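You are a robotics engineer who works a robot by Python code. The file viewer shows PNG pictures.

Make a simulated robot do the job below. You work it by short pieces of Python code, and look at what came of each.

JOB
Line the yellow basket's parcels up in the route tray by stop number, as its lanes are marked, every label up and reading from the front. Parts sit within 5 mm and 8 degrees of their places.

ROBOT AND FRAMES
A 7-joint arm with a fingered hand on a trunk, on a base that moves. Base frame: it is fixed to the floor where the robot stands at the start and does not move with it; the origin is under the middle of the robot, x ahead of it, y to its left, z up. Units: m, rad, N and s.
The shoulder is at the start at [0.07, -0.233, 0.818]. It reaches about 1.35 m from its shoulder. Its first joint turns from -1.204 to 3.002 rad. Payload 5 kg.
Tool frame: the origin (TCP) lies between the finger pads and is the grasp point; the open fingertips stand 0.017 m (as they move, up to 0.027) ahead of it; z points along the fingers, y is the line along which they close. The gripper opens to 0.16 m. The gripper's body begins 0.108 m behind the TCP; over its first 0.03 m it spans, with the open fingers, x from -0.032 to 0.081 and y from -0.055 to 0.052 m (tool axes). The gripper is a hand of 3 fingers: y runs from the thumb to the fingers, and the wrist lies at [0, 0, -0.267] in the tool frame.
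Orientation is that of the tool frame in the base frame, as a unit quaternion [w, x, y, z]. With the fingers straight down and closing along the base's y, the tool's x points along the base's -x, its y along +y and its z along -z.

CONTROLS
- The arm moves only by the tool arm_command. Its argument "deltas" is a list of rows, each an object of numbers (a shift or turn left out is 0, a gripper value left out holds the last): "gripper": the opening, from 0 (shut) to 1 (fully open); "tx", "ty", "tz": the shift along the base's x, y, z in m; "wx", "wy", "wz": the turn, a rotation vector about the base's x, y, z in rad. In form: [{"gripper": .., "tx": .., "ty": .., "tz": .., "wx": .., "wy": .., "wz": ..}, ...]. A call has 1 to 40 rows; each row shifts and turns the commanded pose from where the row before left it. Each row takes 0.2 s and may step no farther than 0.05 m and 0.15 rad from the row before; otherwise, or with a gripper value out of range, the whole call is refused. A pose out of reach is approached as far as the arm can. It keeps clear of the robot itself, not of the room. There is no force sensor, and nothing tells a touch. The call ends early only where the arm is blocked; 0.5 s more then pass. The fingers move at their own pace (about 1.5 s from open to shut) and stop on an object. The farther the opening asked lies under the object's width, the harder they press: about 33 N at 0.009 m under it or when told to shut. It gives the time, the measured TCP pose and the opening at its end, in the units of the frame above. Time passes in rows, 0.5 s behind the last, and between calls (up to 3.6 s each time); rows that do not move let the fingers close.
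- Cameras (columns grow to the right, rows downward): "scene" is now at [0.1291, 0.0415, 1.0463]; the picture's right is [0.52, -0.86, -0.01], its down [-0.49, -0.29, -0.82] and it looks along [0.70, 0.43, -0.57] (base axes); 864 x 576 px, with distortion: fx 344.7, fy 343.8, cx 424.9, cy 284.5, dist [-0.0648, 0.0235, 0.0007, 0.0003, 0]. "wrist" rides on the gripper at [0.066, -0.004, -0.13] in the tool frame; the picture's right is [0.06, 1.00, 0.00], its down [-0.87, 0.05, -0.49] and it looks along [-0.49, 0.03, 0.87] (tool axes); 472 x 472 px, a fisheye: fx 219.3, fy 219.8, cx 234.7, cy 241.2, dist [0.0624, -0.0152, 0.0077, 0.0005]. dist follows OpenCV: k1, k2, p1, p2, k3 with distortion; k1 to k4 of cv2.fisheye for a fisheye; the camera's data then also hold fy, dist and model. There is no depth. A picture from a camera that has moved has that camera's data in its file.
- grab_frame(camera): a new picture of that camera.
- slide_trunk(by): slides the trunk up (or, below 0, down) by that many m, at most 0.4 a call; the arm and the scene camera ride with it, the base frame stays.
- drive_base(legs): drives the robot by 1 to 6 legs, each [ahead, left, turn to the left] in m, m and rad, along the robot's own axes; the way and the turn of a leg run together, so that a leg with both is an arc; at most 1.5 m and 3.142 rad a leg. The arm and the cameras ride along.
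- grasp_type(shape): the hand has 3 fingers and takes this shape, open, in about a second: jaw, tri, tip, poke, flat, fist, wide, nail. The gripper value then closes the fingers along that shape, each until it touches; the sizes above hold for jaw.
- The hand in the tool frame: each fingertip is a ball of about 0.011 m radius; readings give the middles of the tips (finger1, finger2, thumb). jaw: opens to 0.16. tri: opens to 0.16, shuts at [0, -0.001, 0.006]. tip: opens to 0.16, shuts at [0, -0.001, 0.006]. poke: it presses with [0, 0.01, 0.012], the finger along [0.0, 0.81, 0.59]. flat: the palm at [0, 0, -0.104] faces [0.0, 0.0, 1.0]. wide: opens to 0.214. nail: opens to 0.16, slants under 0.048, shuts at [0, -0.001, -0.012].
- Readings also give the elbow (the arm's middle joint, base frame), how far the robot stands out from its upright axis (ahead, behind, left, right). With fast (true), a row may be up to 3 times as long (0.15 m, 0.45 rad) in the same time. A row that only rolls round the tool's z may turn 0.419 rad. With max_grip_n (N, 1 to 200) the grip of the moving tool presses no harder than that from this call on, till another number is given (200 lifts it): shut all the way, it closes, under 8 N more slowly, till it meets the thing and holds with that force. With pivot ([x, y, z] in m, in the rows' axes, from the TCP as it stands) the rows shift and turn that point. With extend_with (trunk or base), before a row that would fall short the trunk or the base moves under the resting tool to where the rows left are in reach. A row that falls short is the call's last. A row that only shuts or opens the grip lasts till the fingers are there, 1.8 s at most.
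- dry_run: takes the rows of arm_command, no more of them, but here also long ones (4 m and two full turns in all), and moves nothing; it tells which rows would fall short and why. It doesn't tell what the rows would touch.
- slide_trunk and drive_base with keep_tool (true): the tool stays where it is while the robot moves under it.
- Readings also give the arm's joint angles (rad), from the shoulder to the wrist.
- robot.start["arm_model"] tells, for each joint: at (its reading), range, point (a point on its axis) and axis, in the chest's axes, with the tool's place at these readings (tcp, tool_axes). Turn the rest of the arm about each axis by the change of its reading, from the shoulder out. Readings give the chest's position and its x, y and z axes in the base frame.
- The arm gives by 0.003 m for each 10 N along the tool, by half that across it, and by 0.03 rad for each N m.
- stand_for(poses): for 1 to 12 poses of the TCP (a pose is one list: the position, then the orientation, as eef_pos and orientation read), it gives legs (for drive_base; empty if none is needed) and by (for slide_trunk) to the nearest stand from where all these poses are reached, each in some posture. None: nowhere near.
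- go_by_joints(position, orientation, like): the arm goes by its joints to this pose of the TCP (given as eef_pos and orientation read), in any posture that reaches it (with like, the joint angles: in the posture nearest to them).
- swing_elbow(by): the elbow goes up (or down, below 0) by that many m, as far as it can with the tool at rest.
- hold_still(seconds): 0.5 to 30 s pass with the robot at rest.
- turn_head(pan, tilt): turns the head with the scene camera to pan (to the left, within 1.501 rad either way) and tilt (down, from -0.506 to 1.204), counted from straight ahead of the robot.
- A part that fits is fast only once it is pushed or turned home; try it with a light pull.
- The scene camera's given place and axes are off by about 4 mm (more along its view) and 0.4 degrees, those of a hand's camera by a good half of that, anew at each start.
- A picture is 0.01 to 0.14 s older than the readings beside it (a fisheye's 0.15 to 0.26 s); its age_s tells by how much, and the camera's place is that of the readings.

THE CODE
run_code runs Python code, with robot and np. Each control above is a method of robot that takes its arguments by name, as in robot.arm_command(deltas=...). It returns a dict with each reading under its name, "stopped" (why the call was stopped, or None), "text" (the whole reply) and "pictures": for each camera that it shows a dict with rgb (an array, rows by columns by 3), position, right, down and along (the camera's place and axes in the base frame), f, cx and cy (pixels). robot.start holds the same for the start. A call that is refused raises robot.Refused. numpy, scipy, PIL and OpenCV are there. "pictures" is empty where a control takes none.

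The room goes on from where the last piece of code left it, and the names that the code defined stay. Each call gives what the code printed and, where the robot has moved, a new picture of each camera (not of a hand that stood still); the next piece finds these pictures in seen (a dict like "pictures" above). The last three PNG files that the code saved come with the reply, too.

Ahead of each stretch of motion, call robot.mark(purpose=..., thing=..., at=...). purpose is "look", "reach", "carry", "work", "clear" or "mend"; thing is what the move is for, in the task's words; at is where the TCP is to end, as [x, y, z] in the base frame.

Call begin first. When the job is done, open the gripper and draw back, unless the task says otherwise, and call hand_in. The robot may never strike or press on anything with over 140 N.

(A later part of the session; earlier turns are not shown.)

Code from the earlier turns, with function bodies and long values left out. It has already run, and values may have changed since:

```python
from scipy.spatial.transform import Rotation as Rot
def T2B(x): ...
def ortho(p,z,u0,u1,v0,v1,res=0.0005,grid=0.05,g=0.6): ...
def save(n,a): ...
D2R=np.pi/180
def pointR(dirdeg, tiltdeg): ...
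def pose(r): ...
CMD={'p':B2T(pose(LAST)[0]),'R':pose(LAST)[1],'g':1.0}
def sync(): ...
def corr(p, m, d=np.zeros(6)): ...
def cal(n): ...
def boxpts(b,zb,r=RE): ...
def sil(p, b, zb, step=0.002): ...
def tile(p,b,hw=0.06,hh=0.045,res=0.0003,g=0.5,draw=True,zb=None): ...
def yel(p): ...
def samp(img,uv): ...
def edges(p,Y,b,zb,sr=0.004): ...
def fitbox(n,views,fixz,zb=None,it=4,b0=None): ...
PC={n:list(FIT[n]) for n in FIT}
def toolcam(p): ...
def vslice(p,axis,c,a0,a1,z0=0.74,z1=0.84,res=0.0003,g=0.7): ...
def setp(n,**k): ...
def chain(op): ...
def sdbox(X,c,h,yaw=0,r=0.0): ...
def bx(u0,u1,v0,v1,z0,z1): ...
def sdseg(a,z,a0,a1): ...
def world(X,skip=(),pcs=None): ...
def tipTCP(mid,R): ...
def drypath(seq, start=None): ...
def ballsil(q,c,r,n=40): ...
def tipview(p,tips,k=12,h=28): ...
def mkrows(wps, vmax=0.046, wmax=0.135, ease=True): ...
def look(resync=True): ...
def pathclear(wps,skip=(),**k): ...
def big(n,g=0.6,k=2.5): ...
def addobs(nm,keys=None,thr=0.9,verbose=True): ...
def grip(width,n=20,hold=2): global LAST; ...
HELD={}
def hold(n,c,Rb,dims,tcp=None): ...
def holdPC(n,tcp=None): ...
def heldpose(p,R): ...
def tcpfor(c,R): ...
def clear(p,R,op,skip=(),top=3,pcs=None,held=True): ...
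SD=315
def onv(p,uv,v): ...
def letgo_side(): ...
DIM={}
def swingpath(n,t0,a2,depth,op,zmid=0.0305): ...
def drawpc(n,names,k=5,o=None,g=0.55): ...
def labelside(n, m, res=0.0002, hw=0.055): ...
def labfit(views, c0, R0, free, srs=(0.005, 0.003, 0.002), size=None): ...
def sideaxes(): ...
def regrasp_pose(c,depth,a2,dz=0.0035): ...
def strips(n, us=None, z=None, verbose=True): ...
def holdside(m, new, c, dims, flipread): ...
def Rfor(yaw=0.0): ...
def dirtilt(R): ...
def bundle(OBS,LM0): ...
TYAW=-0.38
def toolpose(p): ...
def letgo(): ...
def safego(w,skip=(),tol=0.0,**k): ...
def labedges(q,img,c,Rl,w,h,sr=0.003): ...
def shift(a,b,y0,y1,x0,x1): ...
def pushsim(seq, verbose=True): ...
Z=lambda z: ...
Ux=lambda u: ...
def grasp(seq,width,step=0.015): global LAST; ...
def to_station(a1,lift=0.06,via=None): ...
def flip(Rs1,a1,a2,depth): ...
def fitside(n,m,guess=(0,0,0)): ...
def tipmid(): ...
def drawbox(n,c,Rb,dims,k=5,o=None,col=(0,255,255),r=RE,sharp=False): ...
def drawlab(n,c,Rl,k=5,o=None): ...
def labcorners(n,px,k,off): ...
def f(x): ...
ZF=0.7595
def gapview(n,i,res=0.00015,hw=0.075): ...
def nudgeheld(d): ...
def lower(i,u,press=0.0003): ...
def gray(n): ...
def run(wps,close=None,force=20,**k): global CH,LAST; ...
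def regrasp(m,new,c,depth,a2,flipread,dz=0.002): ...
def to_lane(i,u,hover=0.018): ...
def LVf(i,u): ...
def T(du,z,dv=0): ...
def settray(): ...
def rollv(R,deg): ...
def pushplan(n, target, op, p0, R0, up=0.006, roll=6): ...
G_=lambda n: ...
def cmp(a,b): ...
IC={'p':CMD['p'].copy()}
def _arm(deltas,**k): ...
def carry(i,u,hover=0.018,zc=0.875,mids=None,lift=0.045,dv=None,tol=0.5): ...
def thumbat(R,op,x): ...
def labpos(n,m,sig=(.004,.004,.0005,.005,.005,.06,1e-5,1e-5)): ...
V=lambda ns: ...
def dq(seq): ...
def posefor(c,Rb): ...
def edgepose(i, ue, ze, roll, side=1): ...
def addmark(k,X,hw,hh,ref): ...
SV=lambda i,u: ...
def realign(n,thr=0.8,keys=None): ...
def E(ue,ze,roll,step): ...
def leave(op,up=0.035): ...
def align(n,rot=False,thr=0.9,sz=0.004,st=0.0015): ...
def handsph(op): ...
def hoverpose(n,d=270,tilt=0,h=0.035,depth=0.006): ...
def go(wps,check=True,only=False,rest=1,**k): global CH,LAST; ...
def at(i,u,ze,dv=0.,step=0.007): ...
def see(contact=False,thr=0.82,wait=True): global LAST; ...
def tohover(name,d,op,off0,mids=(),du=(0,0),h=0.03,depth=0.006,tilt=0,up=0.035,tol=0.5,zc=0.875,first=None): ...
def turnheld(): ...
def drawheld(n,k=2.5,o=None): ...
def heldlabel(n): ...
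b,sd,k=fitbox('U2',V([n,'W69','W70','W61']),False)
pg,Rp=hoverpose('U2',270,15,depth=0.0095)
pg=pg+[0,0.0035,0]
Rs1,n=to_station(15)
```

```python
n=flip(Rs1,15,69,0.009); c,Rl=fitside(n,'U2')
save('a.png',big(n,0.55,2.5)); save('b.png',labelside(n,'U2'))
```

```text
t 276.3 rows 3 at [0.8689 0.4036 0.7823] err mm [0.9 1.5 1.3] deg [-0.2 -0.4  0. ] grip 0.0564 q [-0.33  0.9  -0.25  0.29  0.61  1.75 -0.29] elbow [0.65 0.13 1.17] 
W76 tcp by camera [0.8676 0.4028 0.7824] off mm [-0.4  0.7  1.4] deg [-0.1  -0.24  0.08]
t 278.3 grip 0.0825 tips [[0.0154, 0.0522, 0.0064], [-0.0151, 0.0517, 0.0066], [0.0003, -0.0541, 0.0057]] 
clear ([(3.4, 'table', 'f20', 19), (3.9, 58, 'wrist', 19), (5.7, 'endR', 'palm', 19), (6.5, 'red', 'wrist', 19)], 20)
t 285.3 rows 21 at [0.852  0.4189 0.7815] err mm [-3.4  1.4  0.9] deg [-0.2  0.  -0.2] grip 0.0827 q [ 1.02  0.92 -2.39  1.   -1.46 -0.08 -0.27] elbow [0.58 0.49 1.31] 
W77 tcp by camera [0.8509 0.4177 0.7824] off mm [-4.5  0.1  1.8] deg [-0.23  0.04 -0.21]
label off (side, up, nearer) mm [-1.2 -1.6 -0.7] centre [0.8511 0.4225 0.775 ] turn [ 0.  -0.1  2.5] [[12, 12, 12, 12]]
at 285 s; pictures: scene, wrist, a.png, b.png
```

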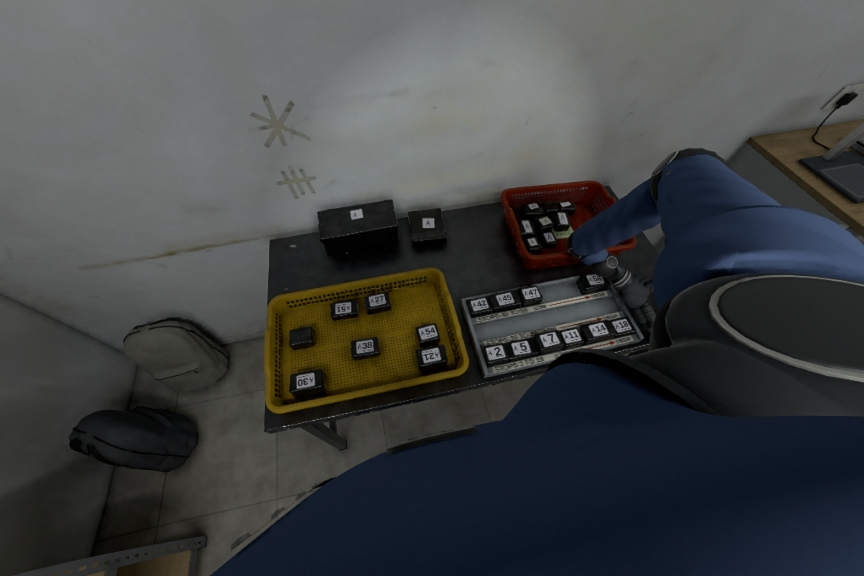

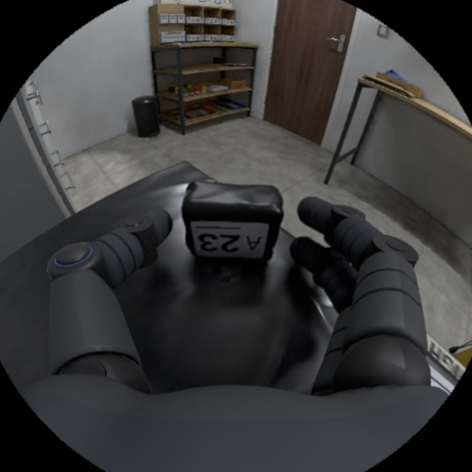

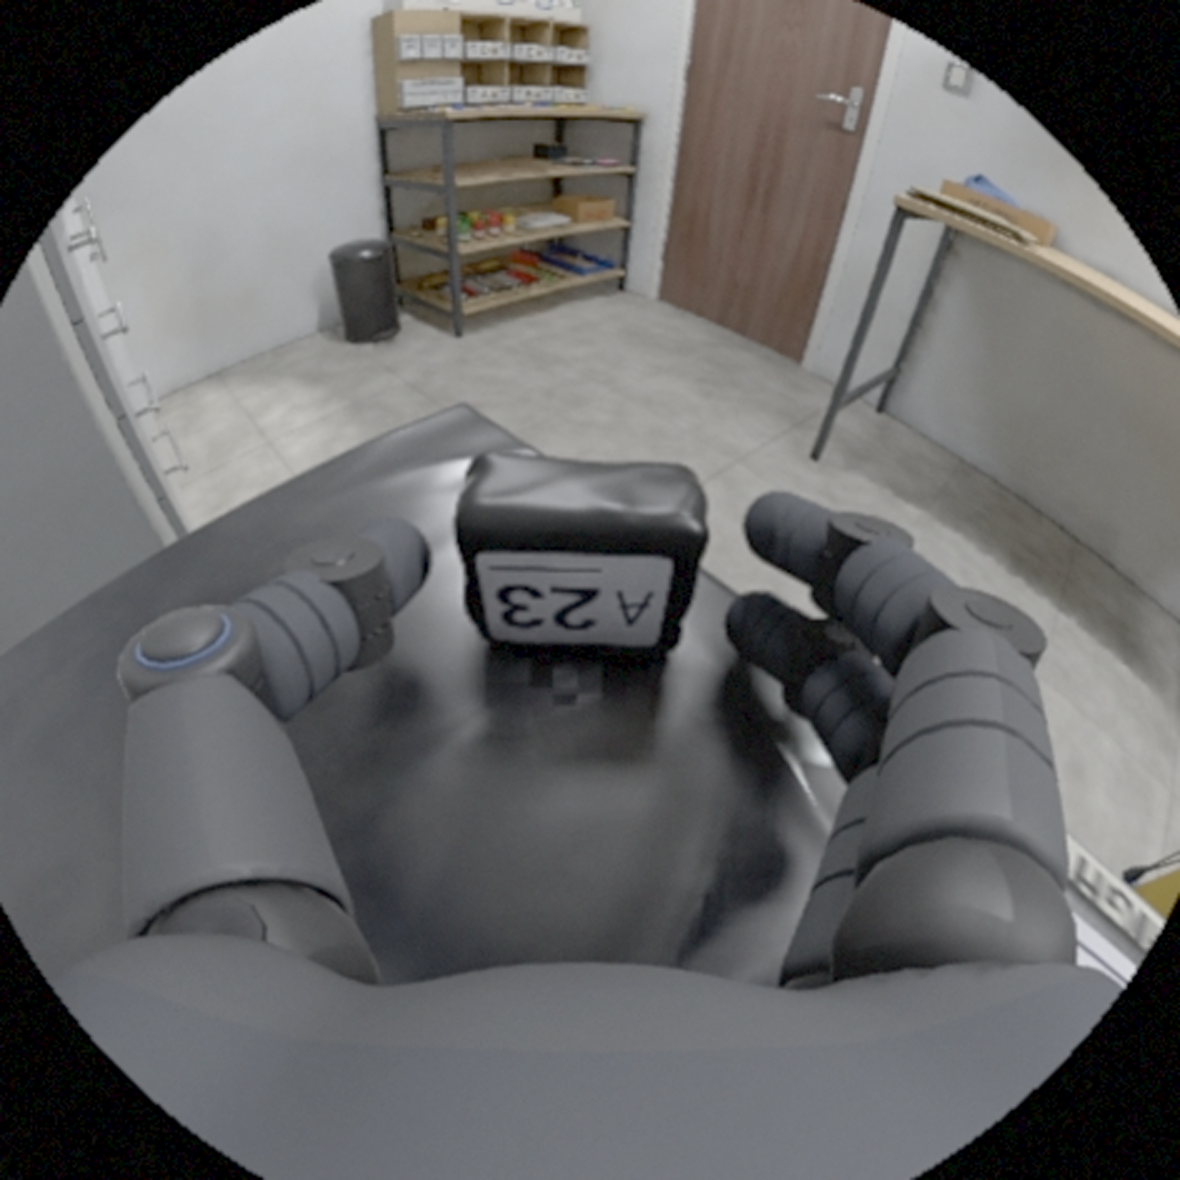

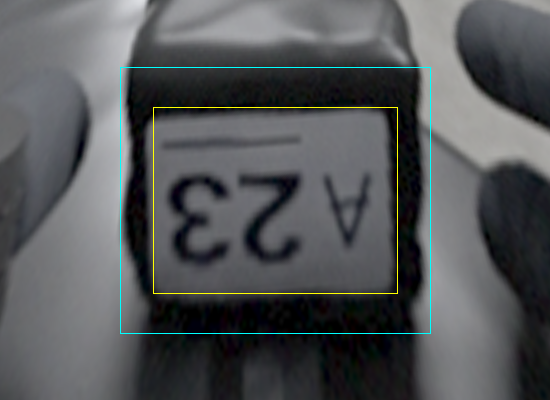

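```python
DIM['U2']=(0.0605,0.053,0.030)
c=c+0.0006*sideaxes()[0][:,0]
n=regrasp('U2',23,c,0.009,69,True,dz=0.0008); HELD['dims'][0]+=0.0018; save('c.png',drawheld(n,3.0))
i,u=1,0.3745
Rf=Rfor(TYAW); d,t=dirtilt(Rf); pf=tcpfor([u,LVf(i,u),ZF+HELD['dims'][2]/2],Rf); p0=CMD['p'].copy(); print(d,t,pf,clear(pf,Rf,0.068,held=False,top=4))
w=[(p0+[0,0,0.025],pointR(SD,66),None,0.02),(p0+[-0.04,0.01,0.08],pointR(SD-6,42),None),(np.array([0.66,0.47,0.872]),pointR(290,5),None),(pf+[0.035,0,0.075],pointR(d+2,t+3),None),(pf+Z(0.04),Rf,None),(pf+Z(0.019),Rf,None,0.02)]
print(pathclear(w)); print(go(w,only=True))
```

```text
to go mm [ 2.3  1.8 -3. ]
t 287.0 rows 4 at [0.8534 0.4213 0.7786] grip 0.057 tips [[15.4, 40.3, 5.8], [-15.4, 39.3, 6.0], [-0.3, -39.1, 4.0]] q [ 1.01  0.92 -2.39  0.98 -1.46 -0.07 -0.28] 
W78 tcp by camera [0.8531 0.4205 0.7783] off mm [-0.1  1.  -1.1] deg [-0.19  0.02 -0.27]
label off (side, up, nearer) mm [-2.1 -2.2  2.6] centre [0.8504 0.4254 0.7745] turn [0.  0.2 2.2] [[12, 12, 12, 12]]
held 23 centre in tool mm [ 0.8 -1.6  9.9] dims [0.06  0.053 0.03 ]
269.8 -20.9 [0.373  0.5059 0.7841] [(2.8, 'trayfloor', 'f10'), (3.5, 'div2', 'f10'), (7.7, 'div3', 'f20'), (12.3, 'table', 'f10')]
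([(4.9, 'table', 'held', 0), (7.1, 'div3', 'held', 21), (7.8, 'div2', 'held', 21), (8.1, 58, 'wrist', 0)], 22)
every row is in reach
at 287 s; pictures: scene, wrist, c.png
```

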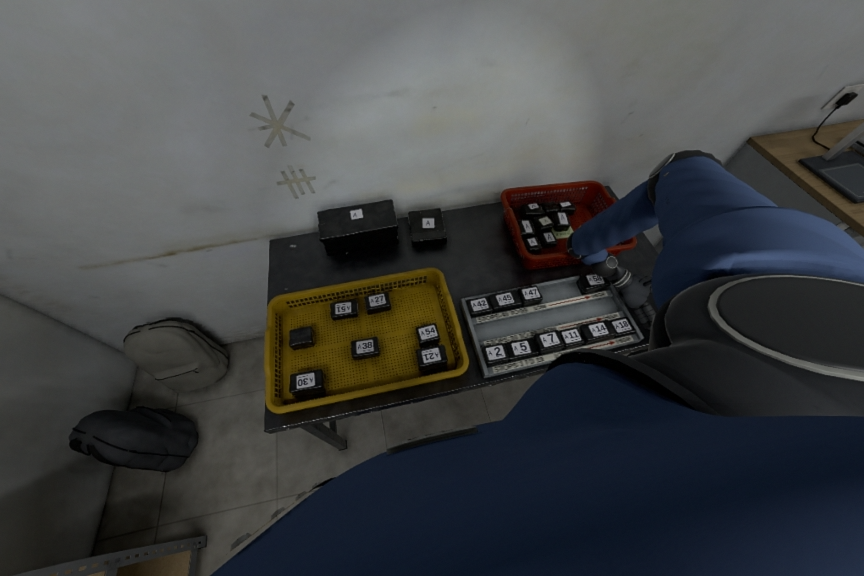

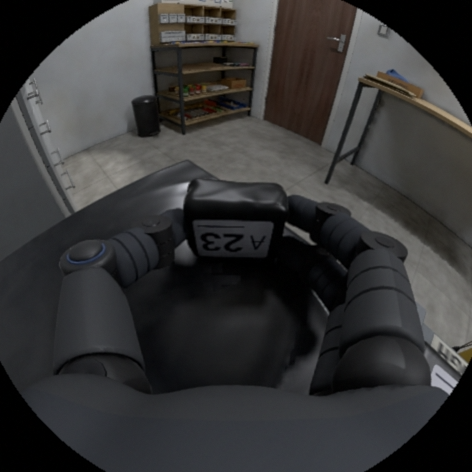

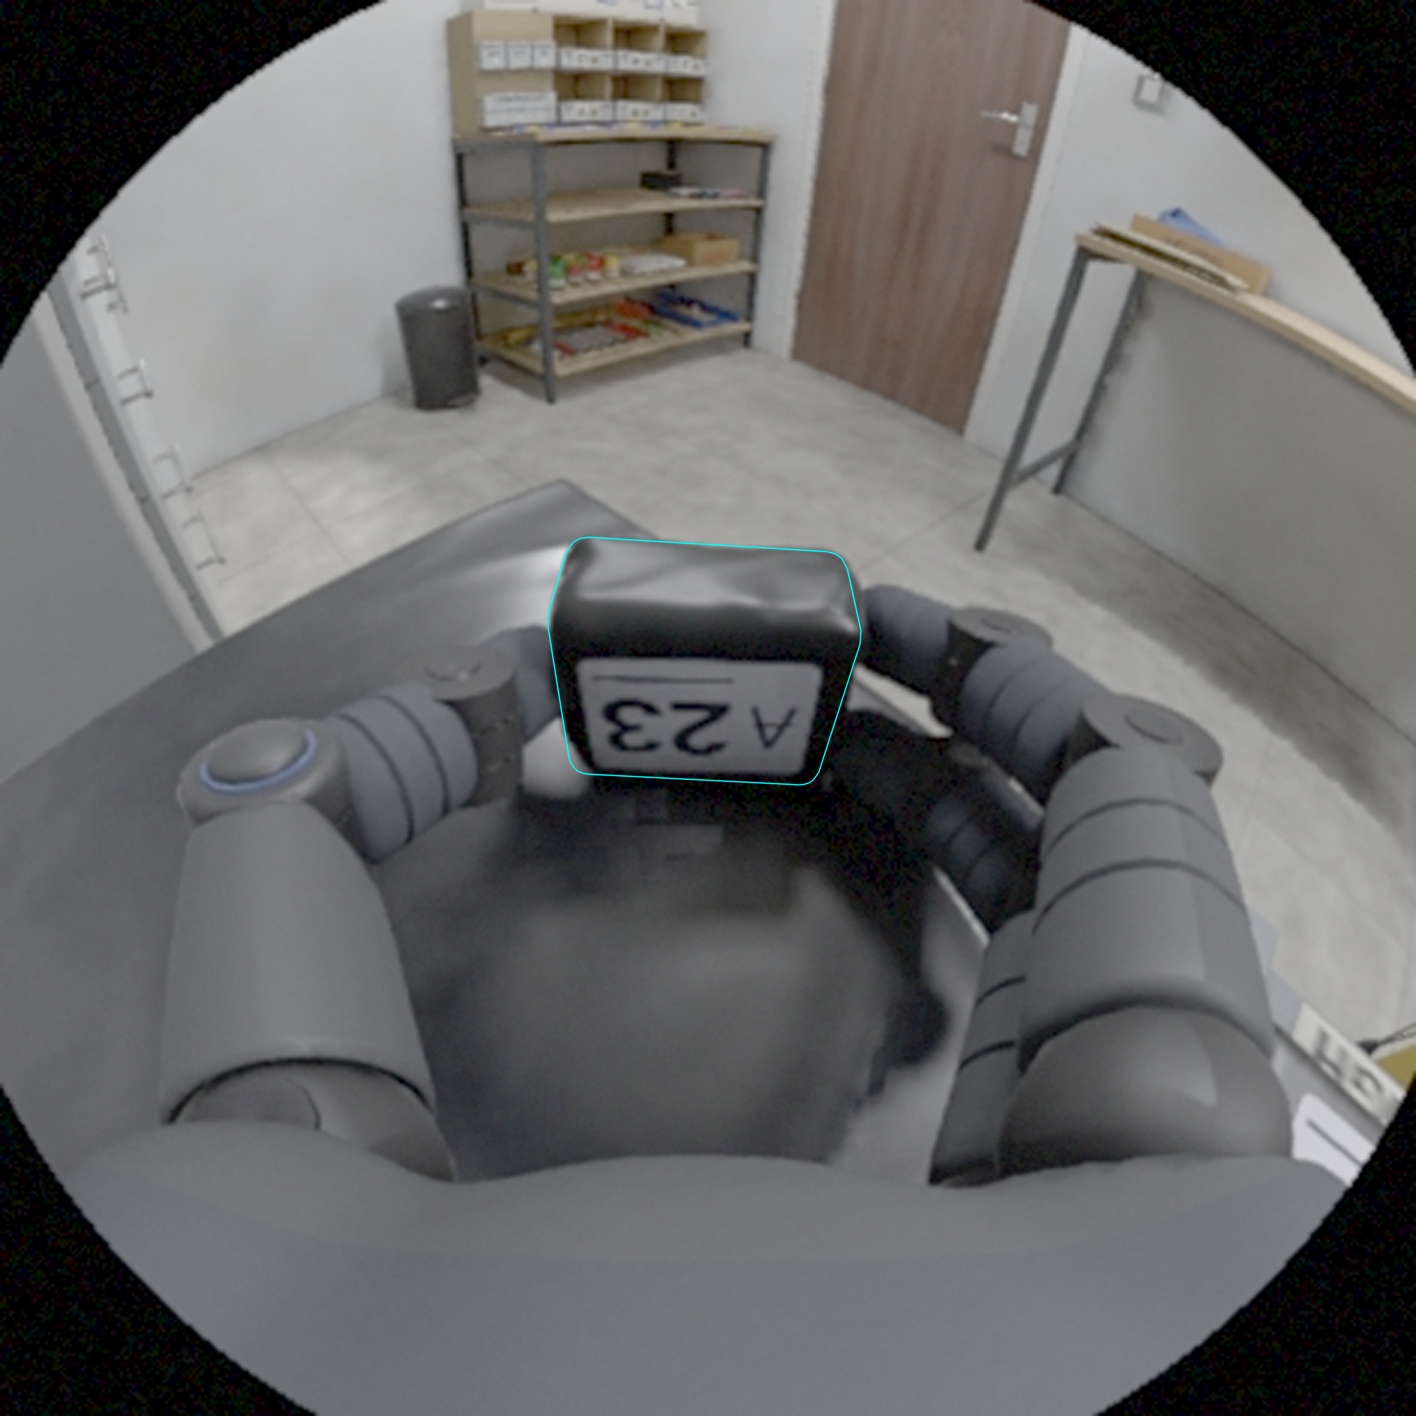

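```python
robot.mark(purpose='carry',thing='parcel 23',at=T2B(pf).round(3).tolist())
safego(w); n=see(); heldlabel(n)
save('a.png',drawheld(n,3.5)); save('b.png',gapview(n,1,hw=0.11))
```

```text
clear ([(4.9, 'table', 'held', 0), (7.1, 'div3', 'held', 21), (7.8, 'div2', 'held', 21), (8.1, 58, 'wrist', 0)], 22)
t 291.9 rows 23 at [0.3736 0.5067 0.8024] err mm [ 0.6  0.7 -0.7] deg [-0.2 -0.2 -0.4] grip 0.057 q [ 1.09  1.36 -2.16  2.18 -0.23 -0.84  0.48] elbow [0.72 0.35 1.43] 
W79 tcp by camera [0.3731 0.5059 0.8027] off mm [ 0.1 -0.1 -0.4] deg [-0.09 -0.26 -0.33]
aligned by mm [ 0.8 -0.2 -0. ] with 8 marks, rms px 0.44
   aligned - summed rows mm [-2.7 -0.7  0.8]  reading - summed rows [-2.9  0.4  0.8]  aligned - aim [ 0.9 -0.3 -0.4]
label at [0.3756 0.5093 0.808 ] off model mm [ 0.2  0.9 -0. ] turn deg [-0.2 -0.2  1.6] [[7, 6, 0, 12]]
held centre [0.3754 0.5084 0.7931] off lane middle mm -0.3 bottom over divider mm 5.5
at 292 s; pictures: scene, wrist, a.png, b.png
```

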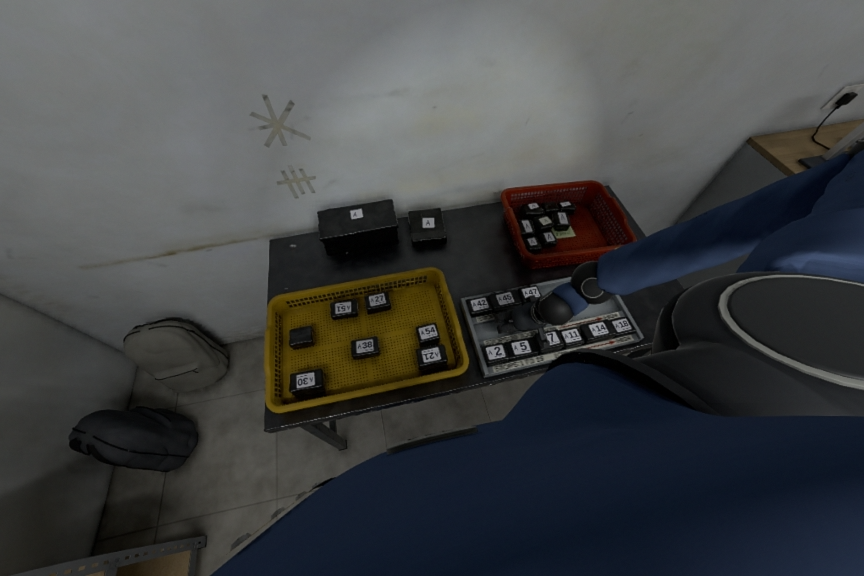

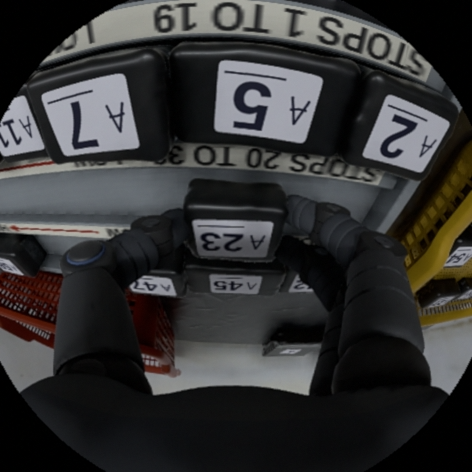

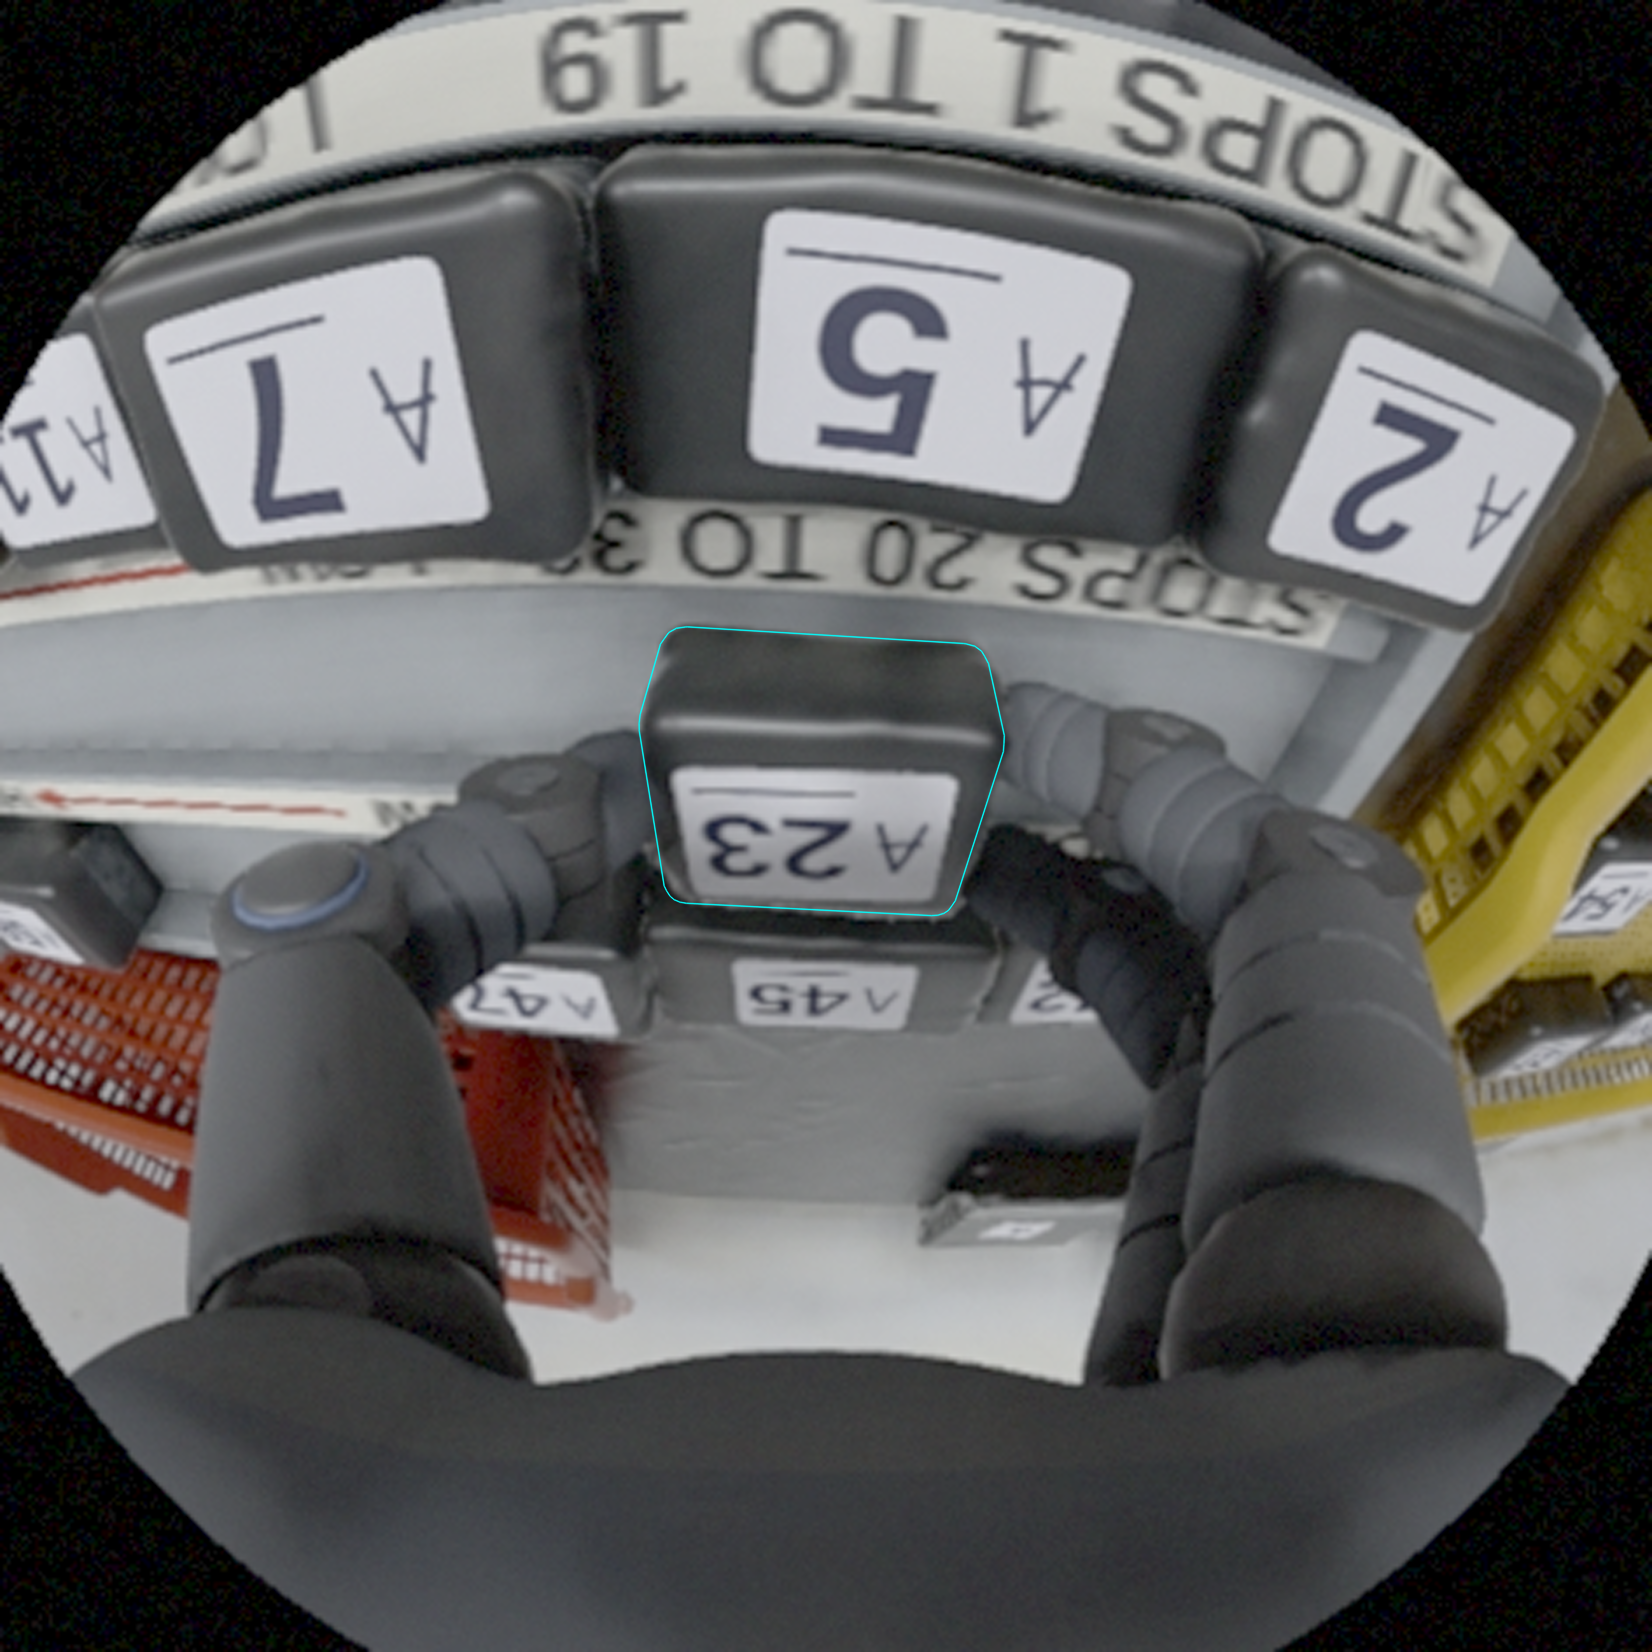

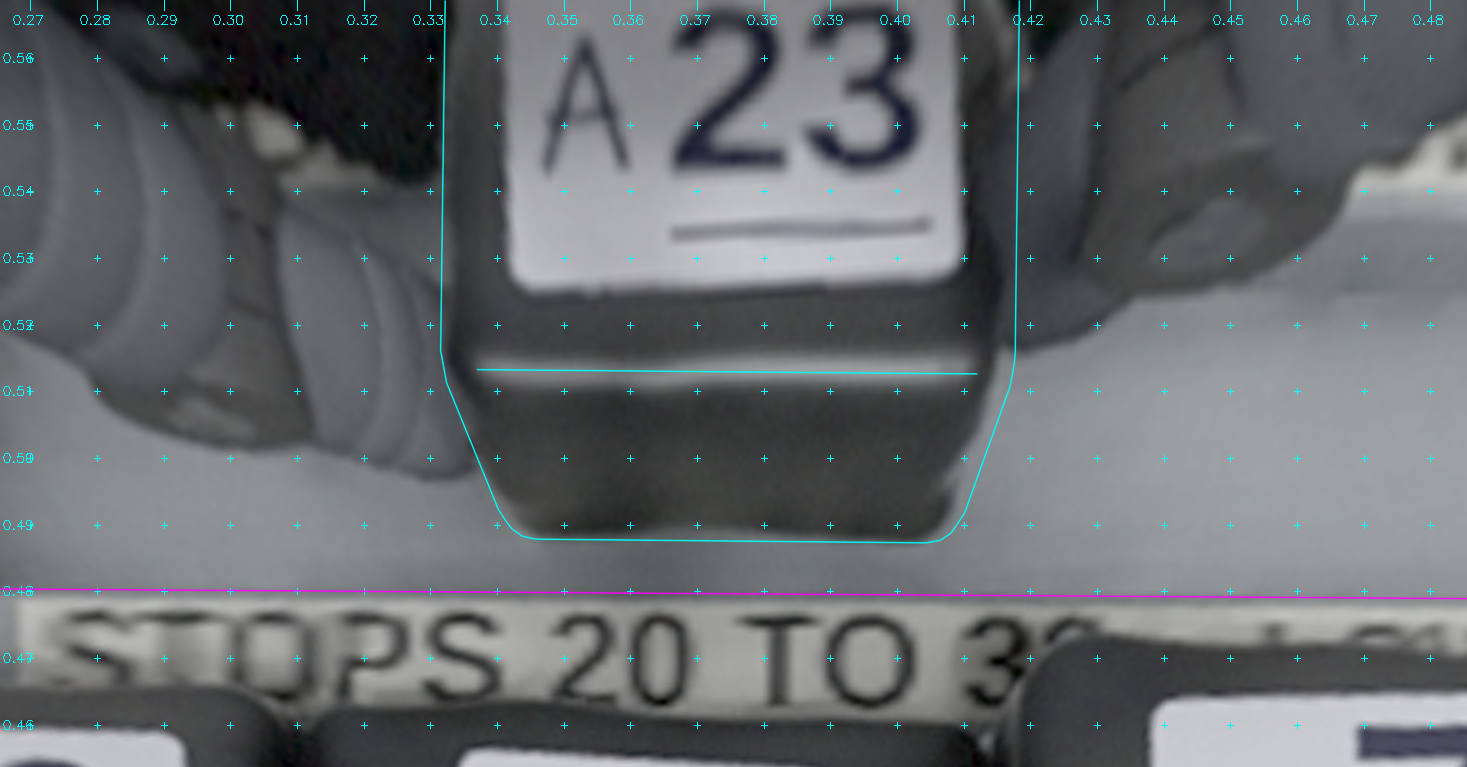

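```python
w=[at(1,0.3748,0.016,0.0003),at(1,0.3748,0.0002,0.0003)]
print(pathclear(w,ease=False)); run(w); n=see(contact=True); heldlabel(n); save('b.png',gapview(n,1,hw=0.11))
```

```text
([(0.2, 'trayfloor', 'held', 3), (1.4, 'div3', 'held', 1), (3.3, 'div2', 'held', 1), (9.7, 'table', 'held', 3)], 4)
t 293.7 rows 4 at [0.3742 0.5067 0.7854] grip 0.057 tips [[15.4, 40.3, 5.8], [-15.6, 39.4, 6.5], [-0.3, -39.1, 4.0]] q [ 1.06  1.33 -2.17  2.15 -0.19 -0.83  0.46] 
W80 tcp by camera [0.3734 0.5053 0.7854] off mm [ 0.1 -0.9  1.1] deg [-0.1  -0.19 -0.32]
aligned by mm [ 0.6  0.4 -1.5] with 2 marks, rms px 0.22
   aligned - summed rows mm [-2.  -1.2  0.4]  reading - summed rows [-1.9 -0.3  1.9]  aligned - aim [ 0.7 -0.5 -0.4]
label at [0.3757 0.5094 0.7893] off model mm [0.2 0.9 0.1] turn deg [-0.1 -0.2  1.4] [[6, 6, 0, 12]]
held centre [0.3755 0.5085 0.7743] off lane middle mm -0.2 bottom over divider mm -13.2
at 294 s; pictures: scene, wrist, b.png
```

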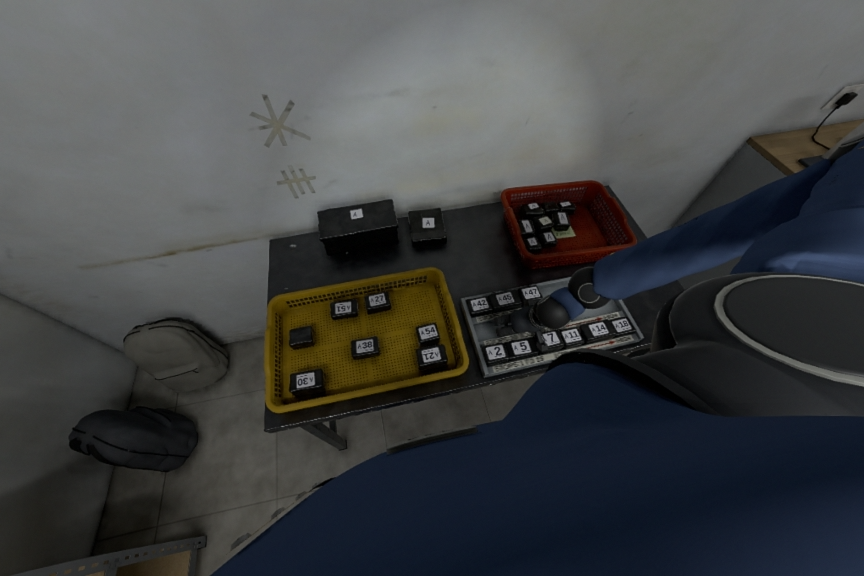

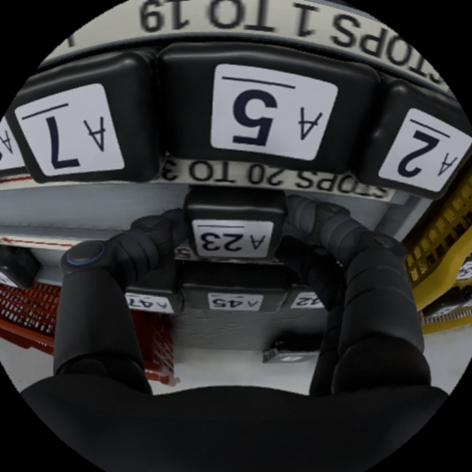

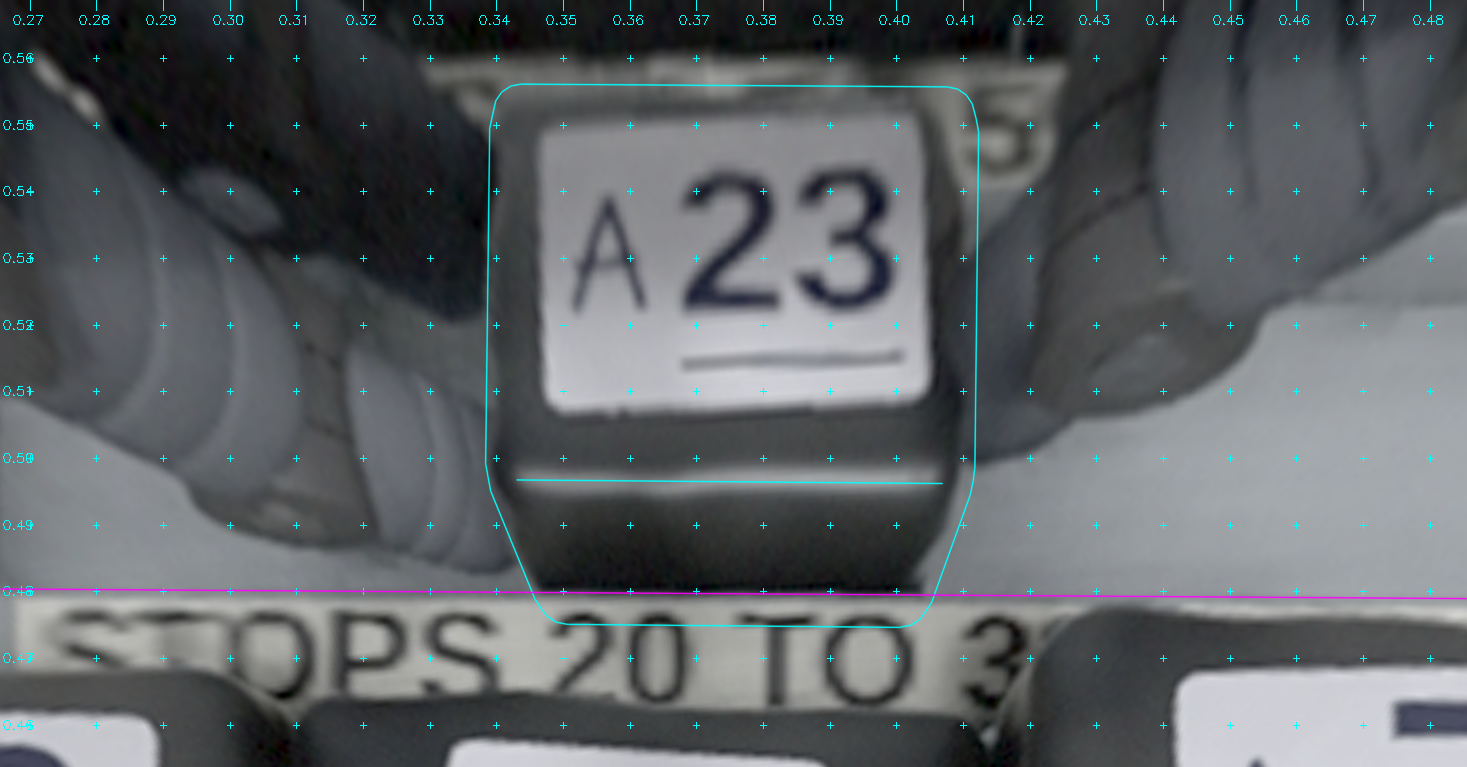

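```python
leave(0.0685); setp(23,u=0.375,v=0.5088,L=0.0615)
p0=CMD['p'].copy()
n=tohover(21,270,0.094,np.array([-0.0015,0.0,0.0005]),du=(-0.003,0),h=0.036,depth=0.0055,zc=0.872,first=[(p0+[0,-0.004,0.042],CMD['R'],None,0.025)])
save('a.png',drawpc(n,[21,54,38],k=3.5)); save('c.png',ortho(cal(n),0.797,0.03,0.22,0.39,0.57,res=0.00017,grid=0.01,g=0.5)); labpos(n,21)
```

```text
t 295.2 grip 0.0673 tips [[0.0151, 0.0453, 0.0061], [-0.0149, 0.045, 0.0056], [0.0009, -0.0455, 0.0043]] 
clear ([(3.0, 23, 'th0', 0), (7.5, 'div2', 'f10', 0), (13.5, 'trayfloor', 'f10', 0), (16.1, 'div3', 'f20', 0)], 11)
t 297.9 rows 12 at [0.1026 0.4599 0.8346] err mm [1.3 0.  1.3] deg [-0.1 -0.2  0.1] grip 0.0927 q [ 1.21  0.74 -2.01  2.19 -1.14 -0.61  1.6 ] elbow [0.48 0.58 1.35] 
W81 tcp by camera [0.1015 0.4597 0.8346] off mm [-1.  -0.9  1.6] deg [-0.22 -0.06  0.21]
aligned by mm [-1.1  0.4 -0.6] with 5 marks, rms px 0.12
   aligned - summed rows mm [-3.7 -0.5  1.5]  reading - summed rows [-1.5  0.7  2. ]  aligned - aim [-2.2 -0.5  1. ]
21 label [0.1055 0.4629 0.7978] turn [ 0.1 -0.  -0.3] [[12, 12, 12, 12]]
at 298 s; pictures: scene, wrist, a.png, c.png
```

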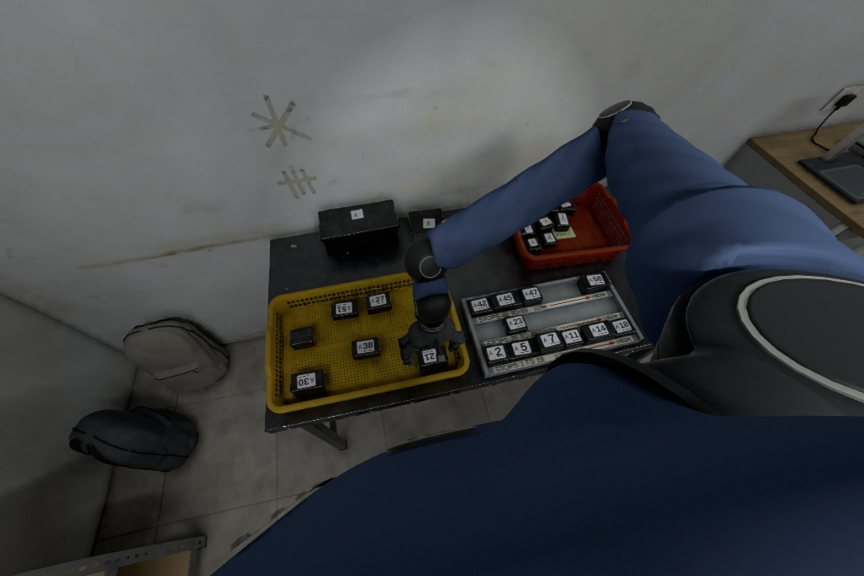

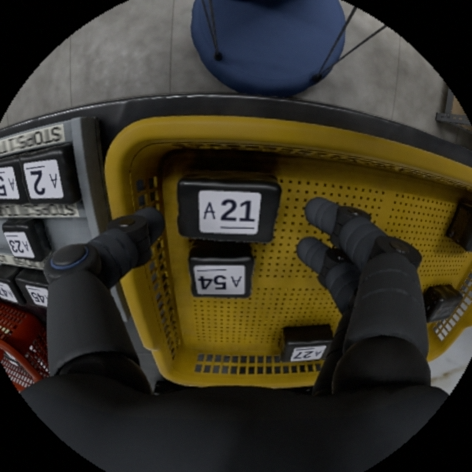

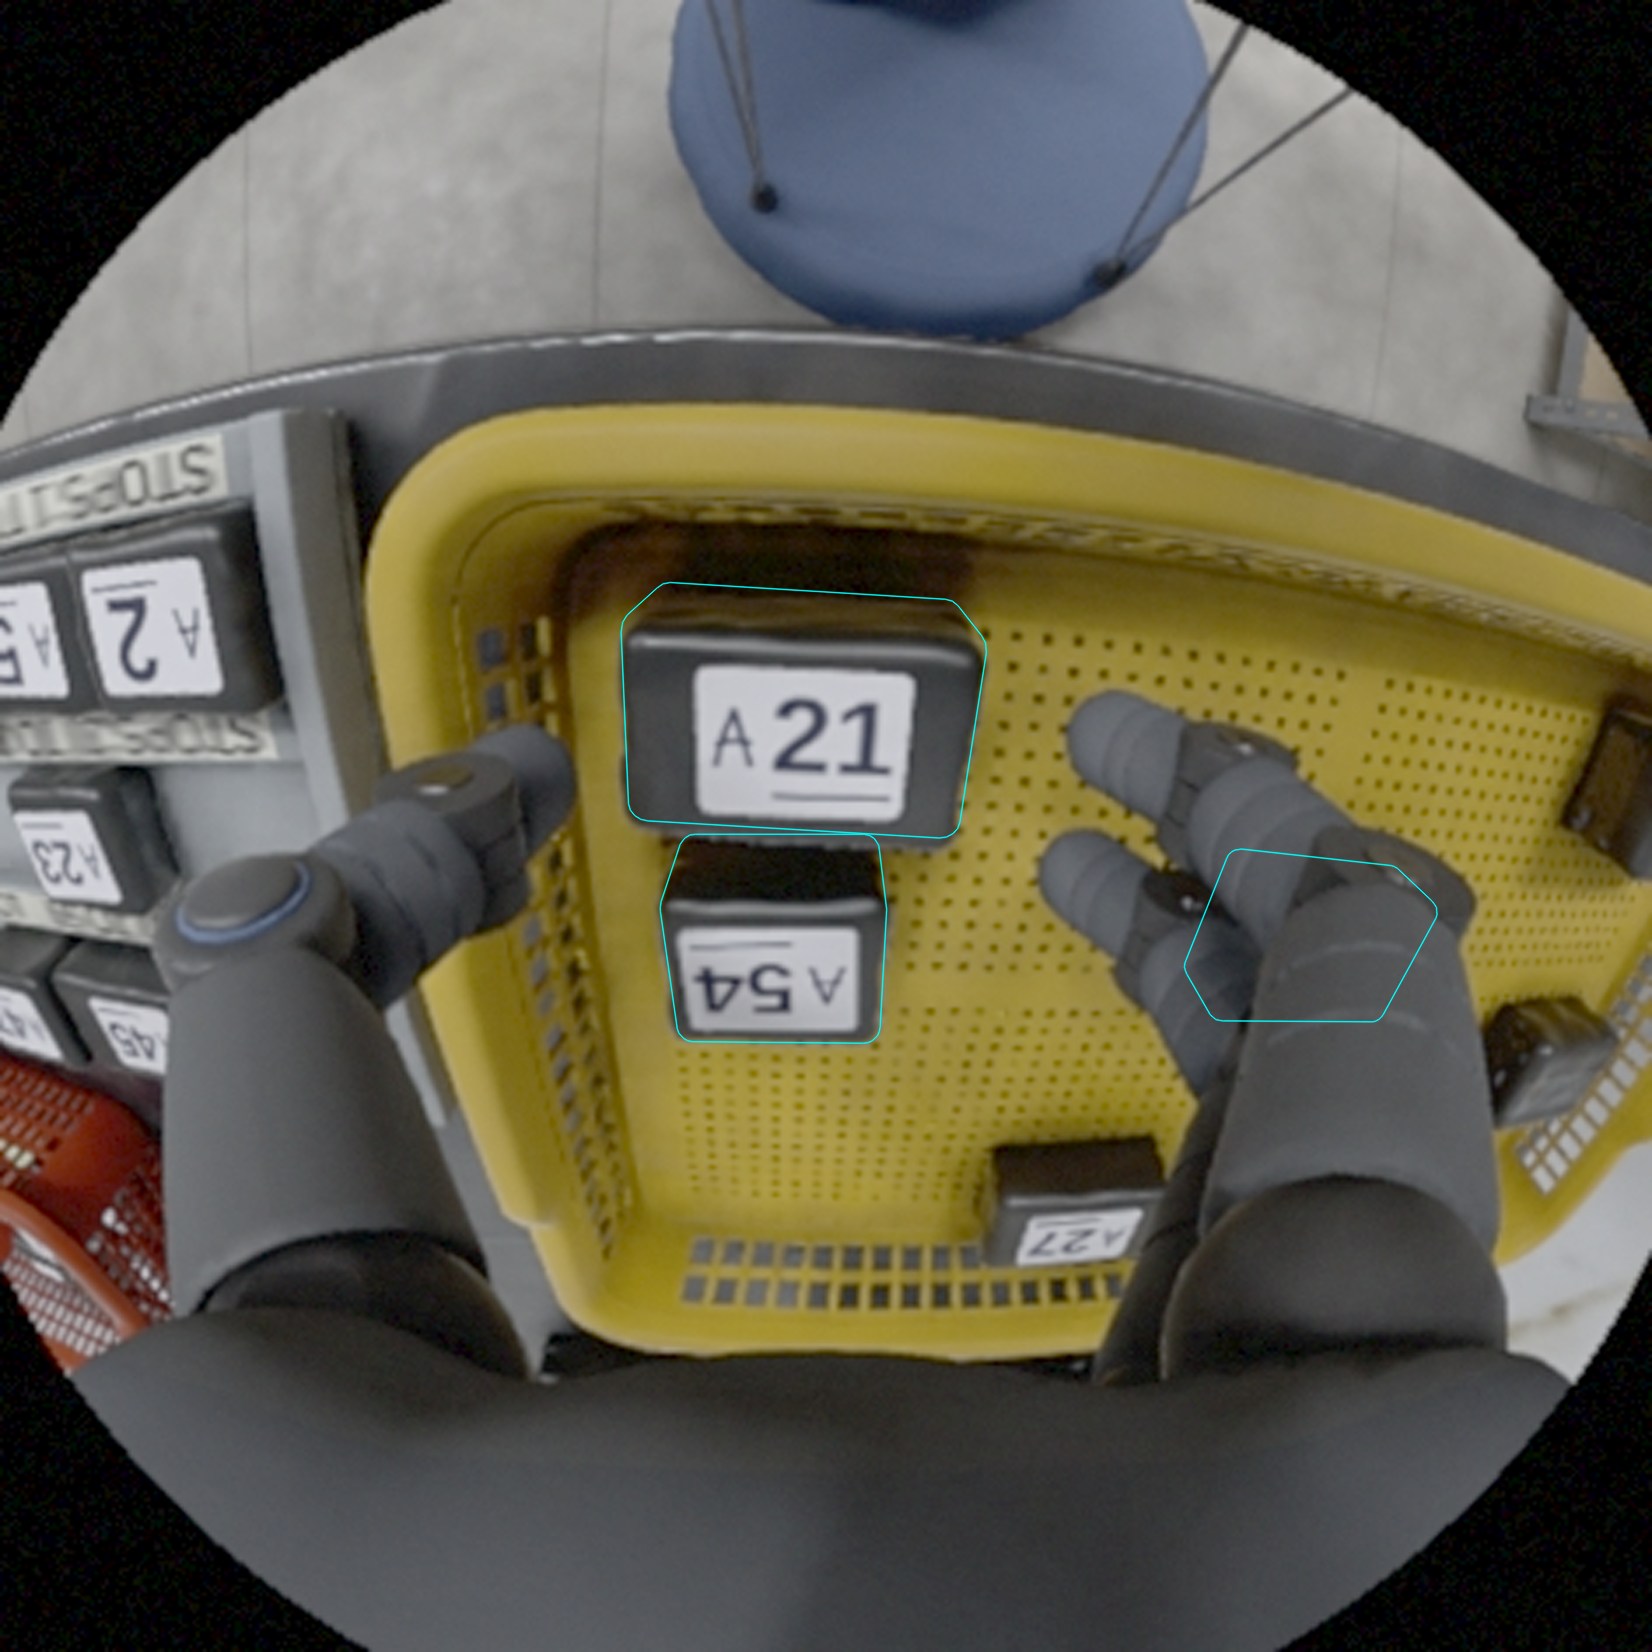

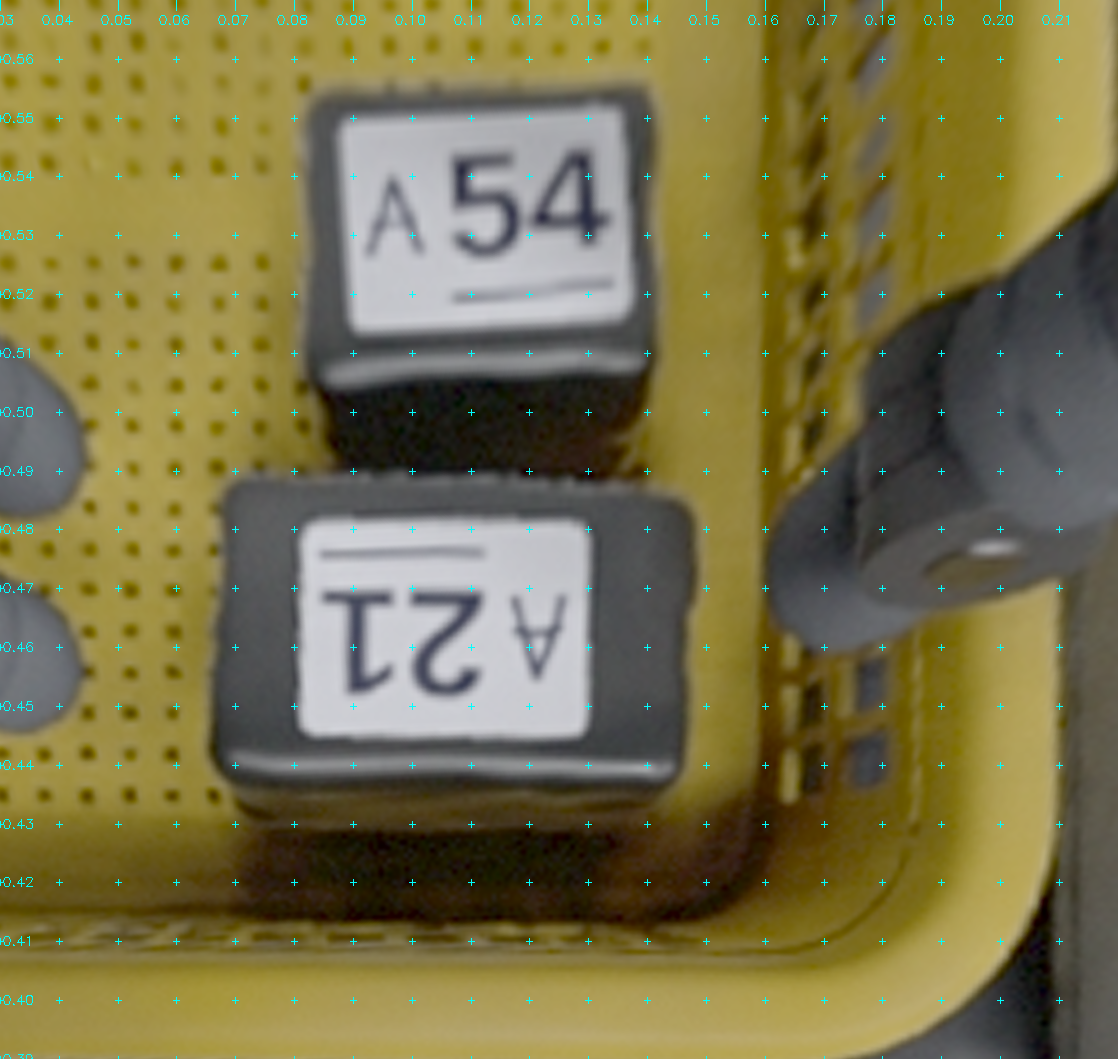

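```python
setp(21,u=0.1068,v=0.4626,yaw=-1.4,L=0.083,top=0.7972)
pg,Rp=hoverpose(21,270,depth=0.0055); pg=pg+[-0.0025,0,0]; print(clear(pg,Rp,0.0927,top=5))
assert clear(pg,Rp,0.0927,top=1)[0][0]>0.3
robot.mark(purpose='reach',thing='parcel 21',at=T2B(pg).round(3).tolist())
r=run([(pg+Z(0.018),Rp,None,0.02),(pg,Rp,None,0.009)],close=0.072)
n=see(wait=False); l1,Rl=labpos(n,21); setp(21,u=l1[0]+0.0013,v=l1[1]-0.0003,yaw=Rot.from_matrix(Rl).as_rotvec()[2]/D2R-1.1); holdPC(21)
save('a.png',drawheld(n,3.5))
```

```text
[(2.2, 21, 'th0'), (5.3, 'rimR', 'th1'), (5.4, 'wall', 'th0'), (23.8, 'hanR', 'th1'), (27.1, 'bfloor', 'th0')]
t 300.7 rows 6 at [0.1052 0.4649 0.7966] grip 0.0778 tips [[14.7, 49.7, 6.5], [-14.3, 49.8, 6.0], [-0.4, -51.0, 5.3]] q [ 1.16  0.74 -2.01  2.13 -1.08 -0.64  1.53] 
W82 tcp by camera [0.1039 0.463  0.7976] off mm [0.6 0.3 0.1] deg [ 0.35 -0.14 -0.44]
aligned by mm [-0.3 -0.3 -0.8] with 3 marks, rms px 0.08
   aligned - summed rows mm [-3.4 -0.5  0.8]  reading - summed rows [-1.8  1.7  0.6]  aligned - aim [ 0.3 -0.  -0.7]
21 label [0.1028 0.4631 0.7976] turn [ 0.1 -0.1 -0.3] [[12, 12, 12, 12]]
held 21 centre in tool mm [-0.  -0.5 21.7] dims [0.083  0.053  0.0442]
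at 301 s; pictures: scene, wrist, a.png
```

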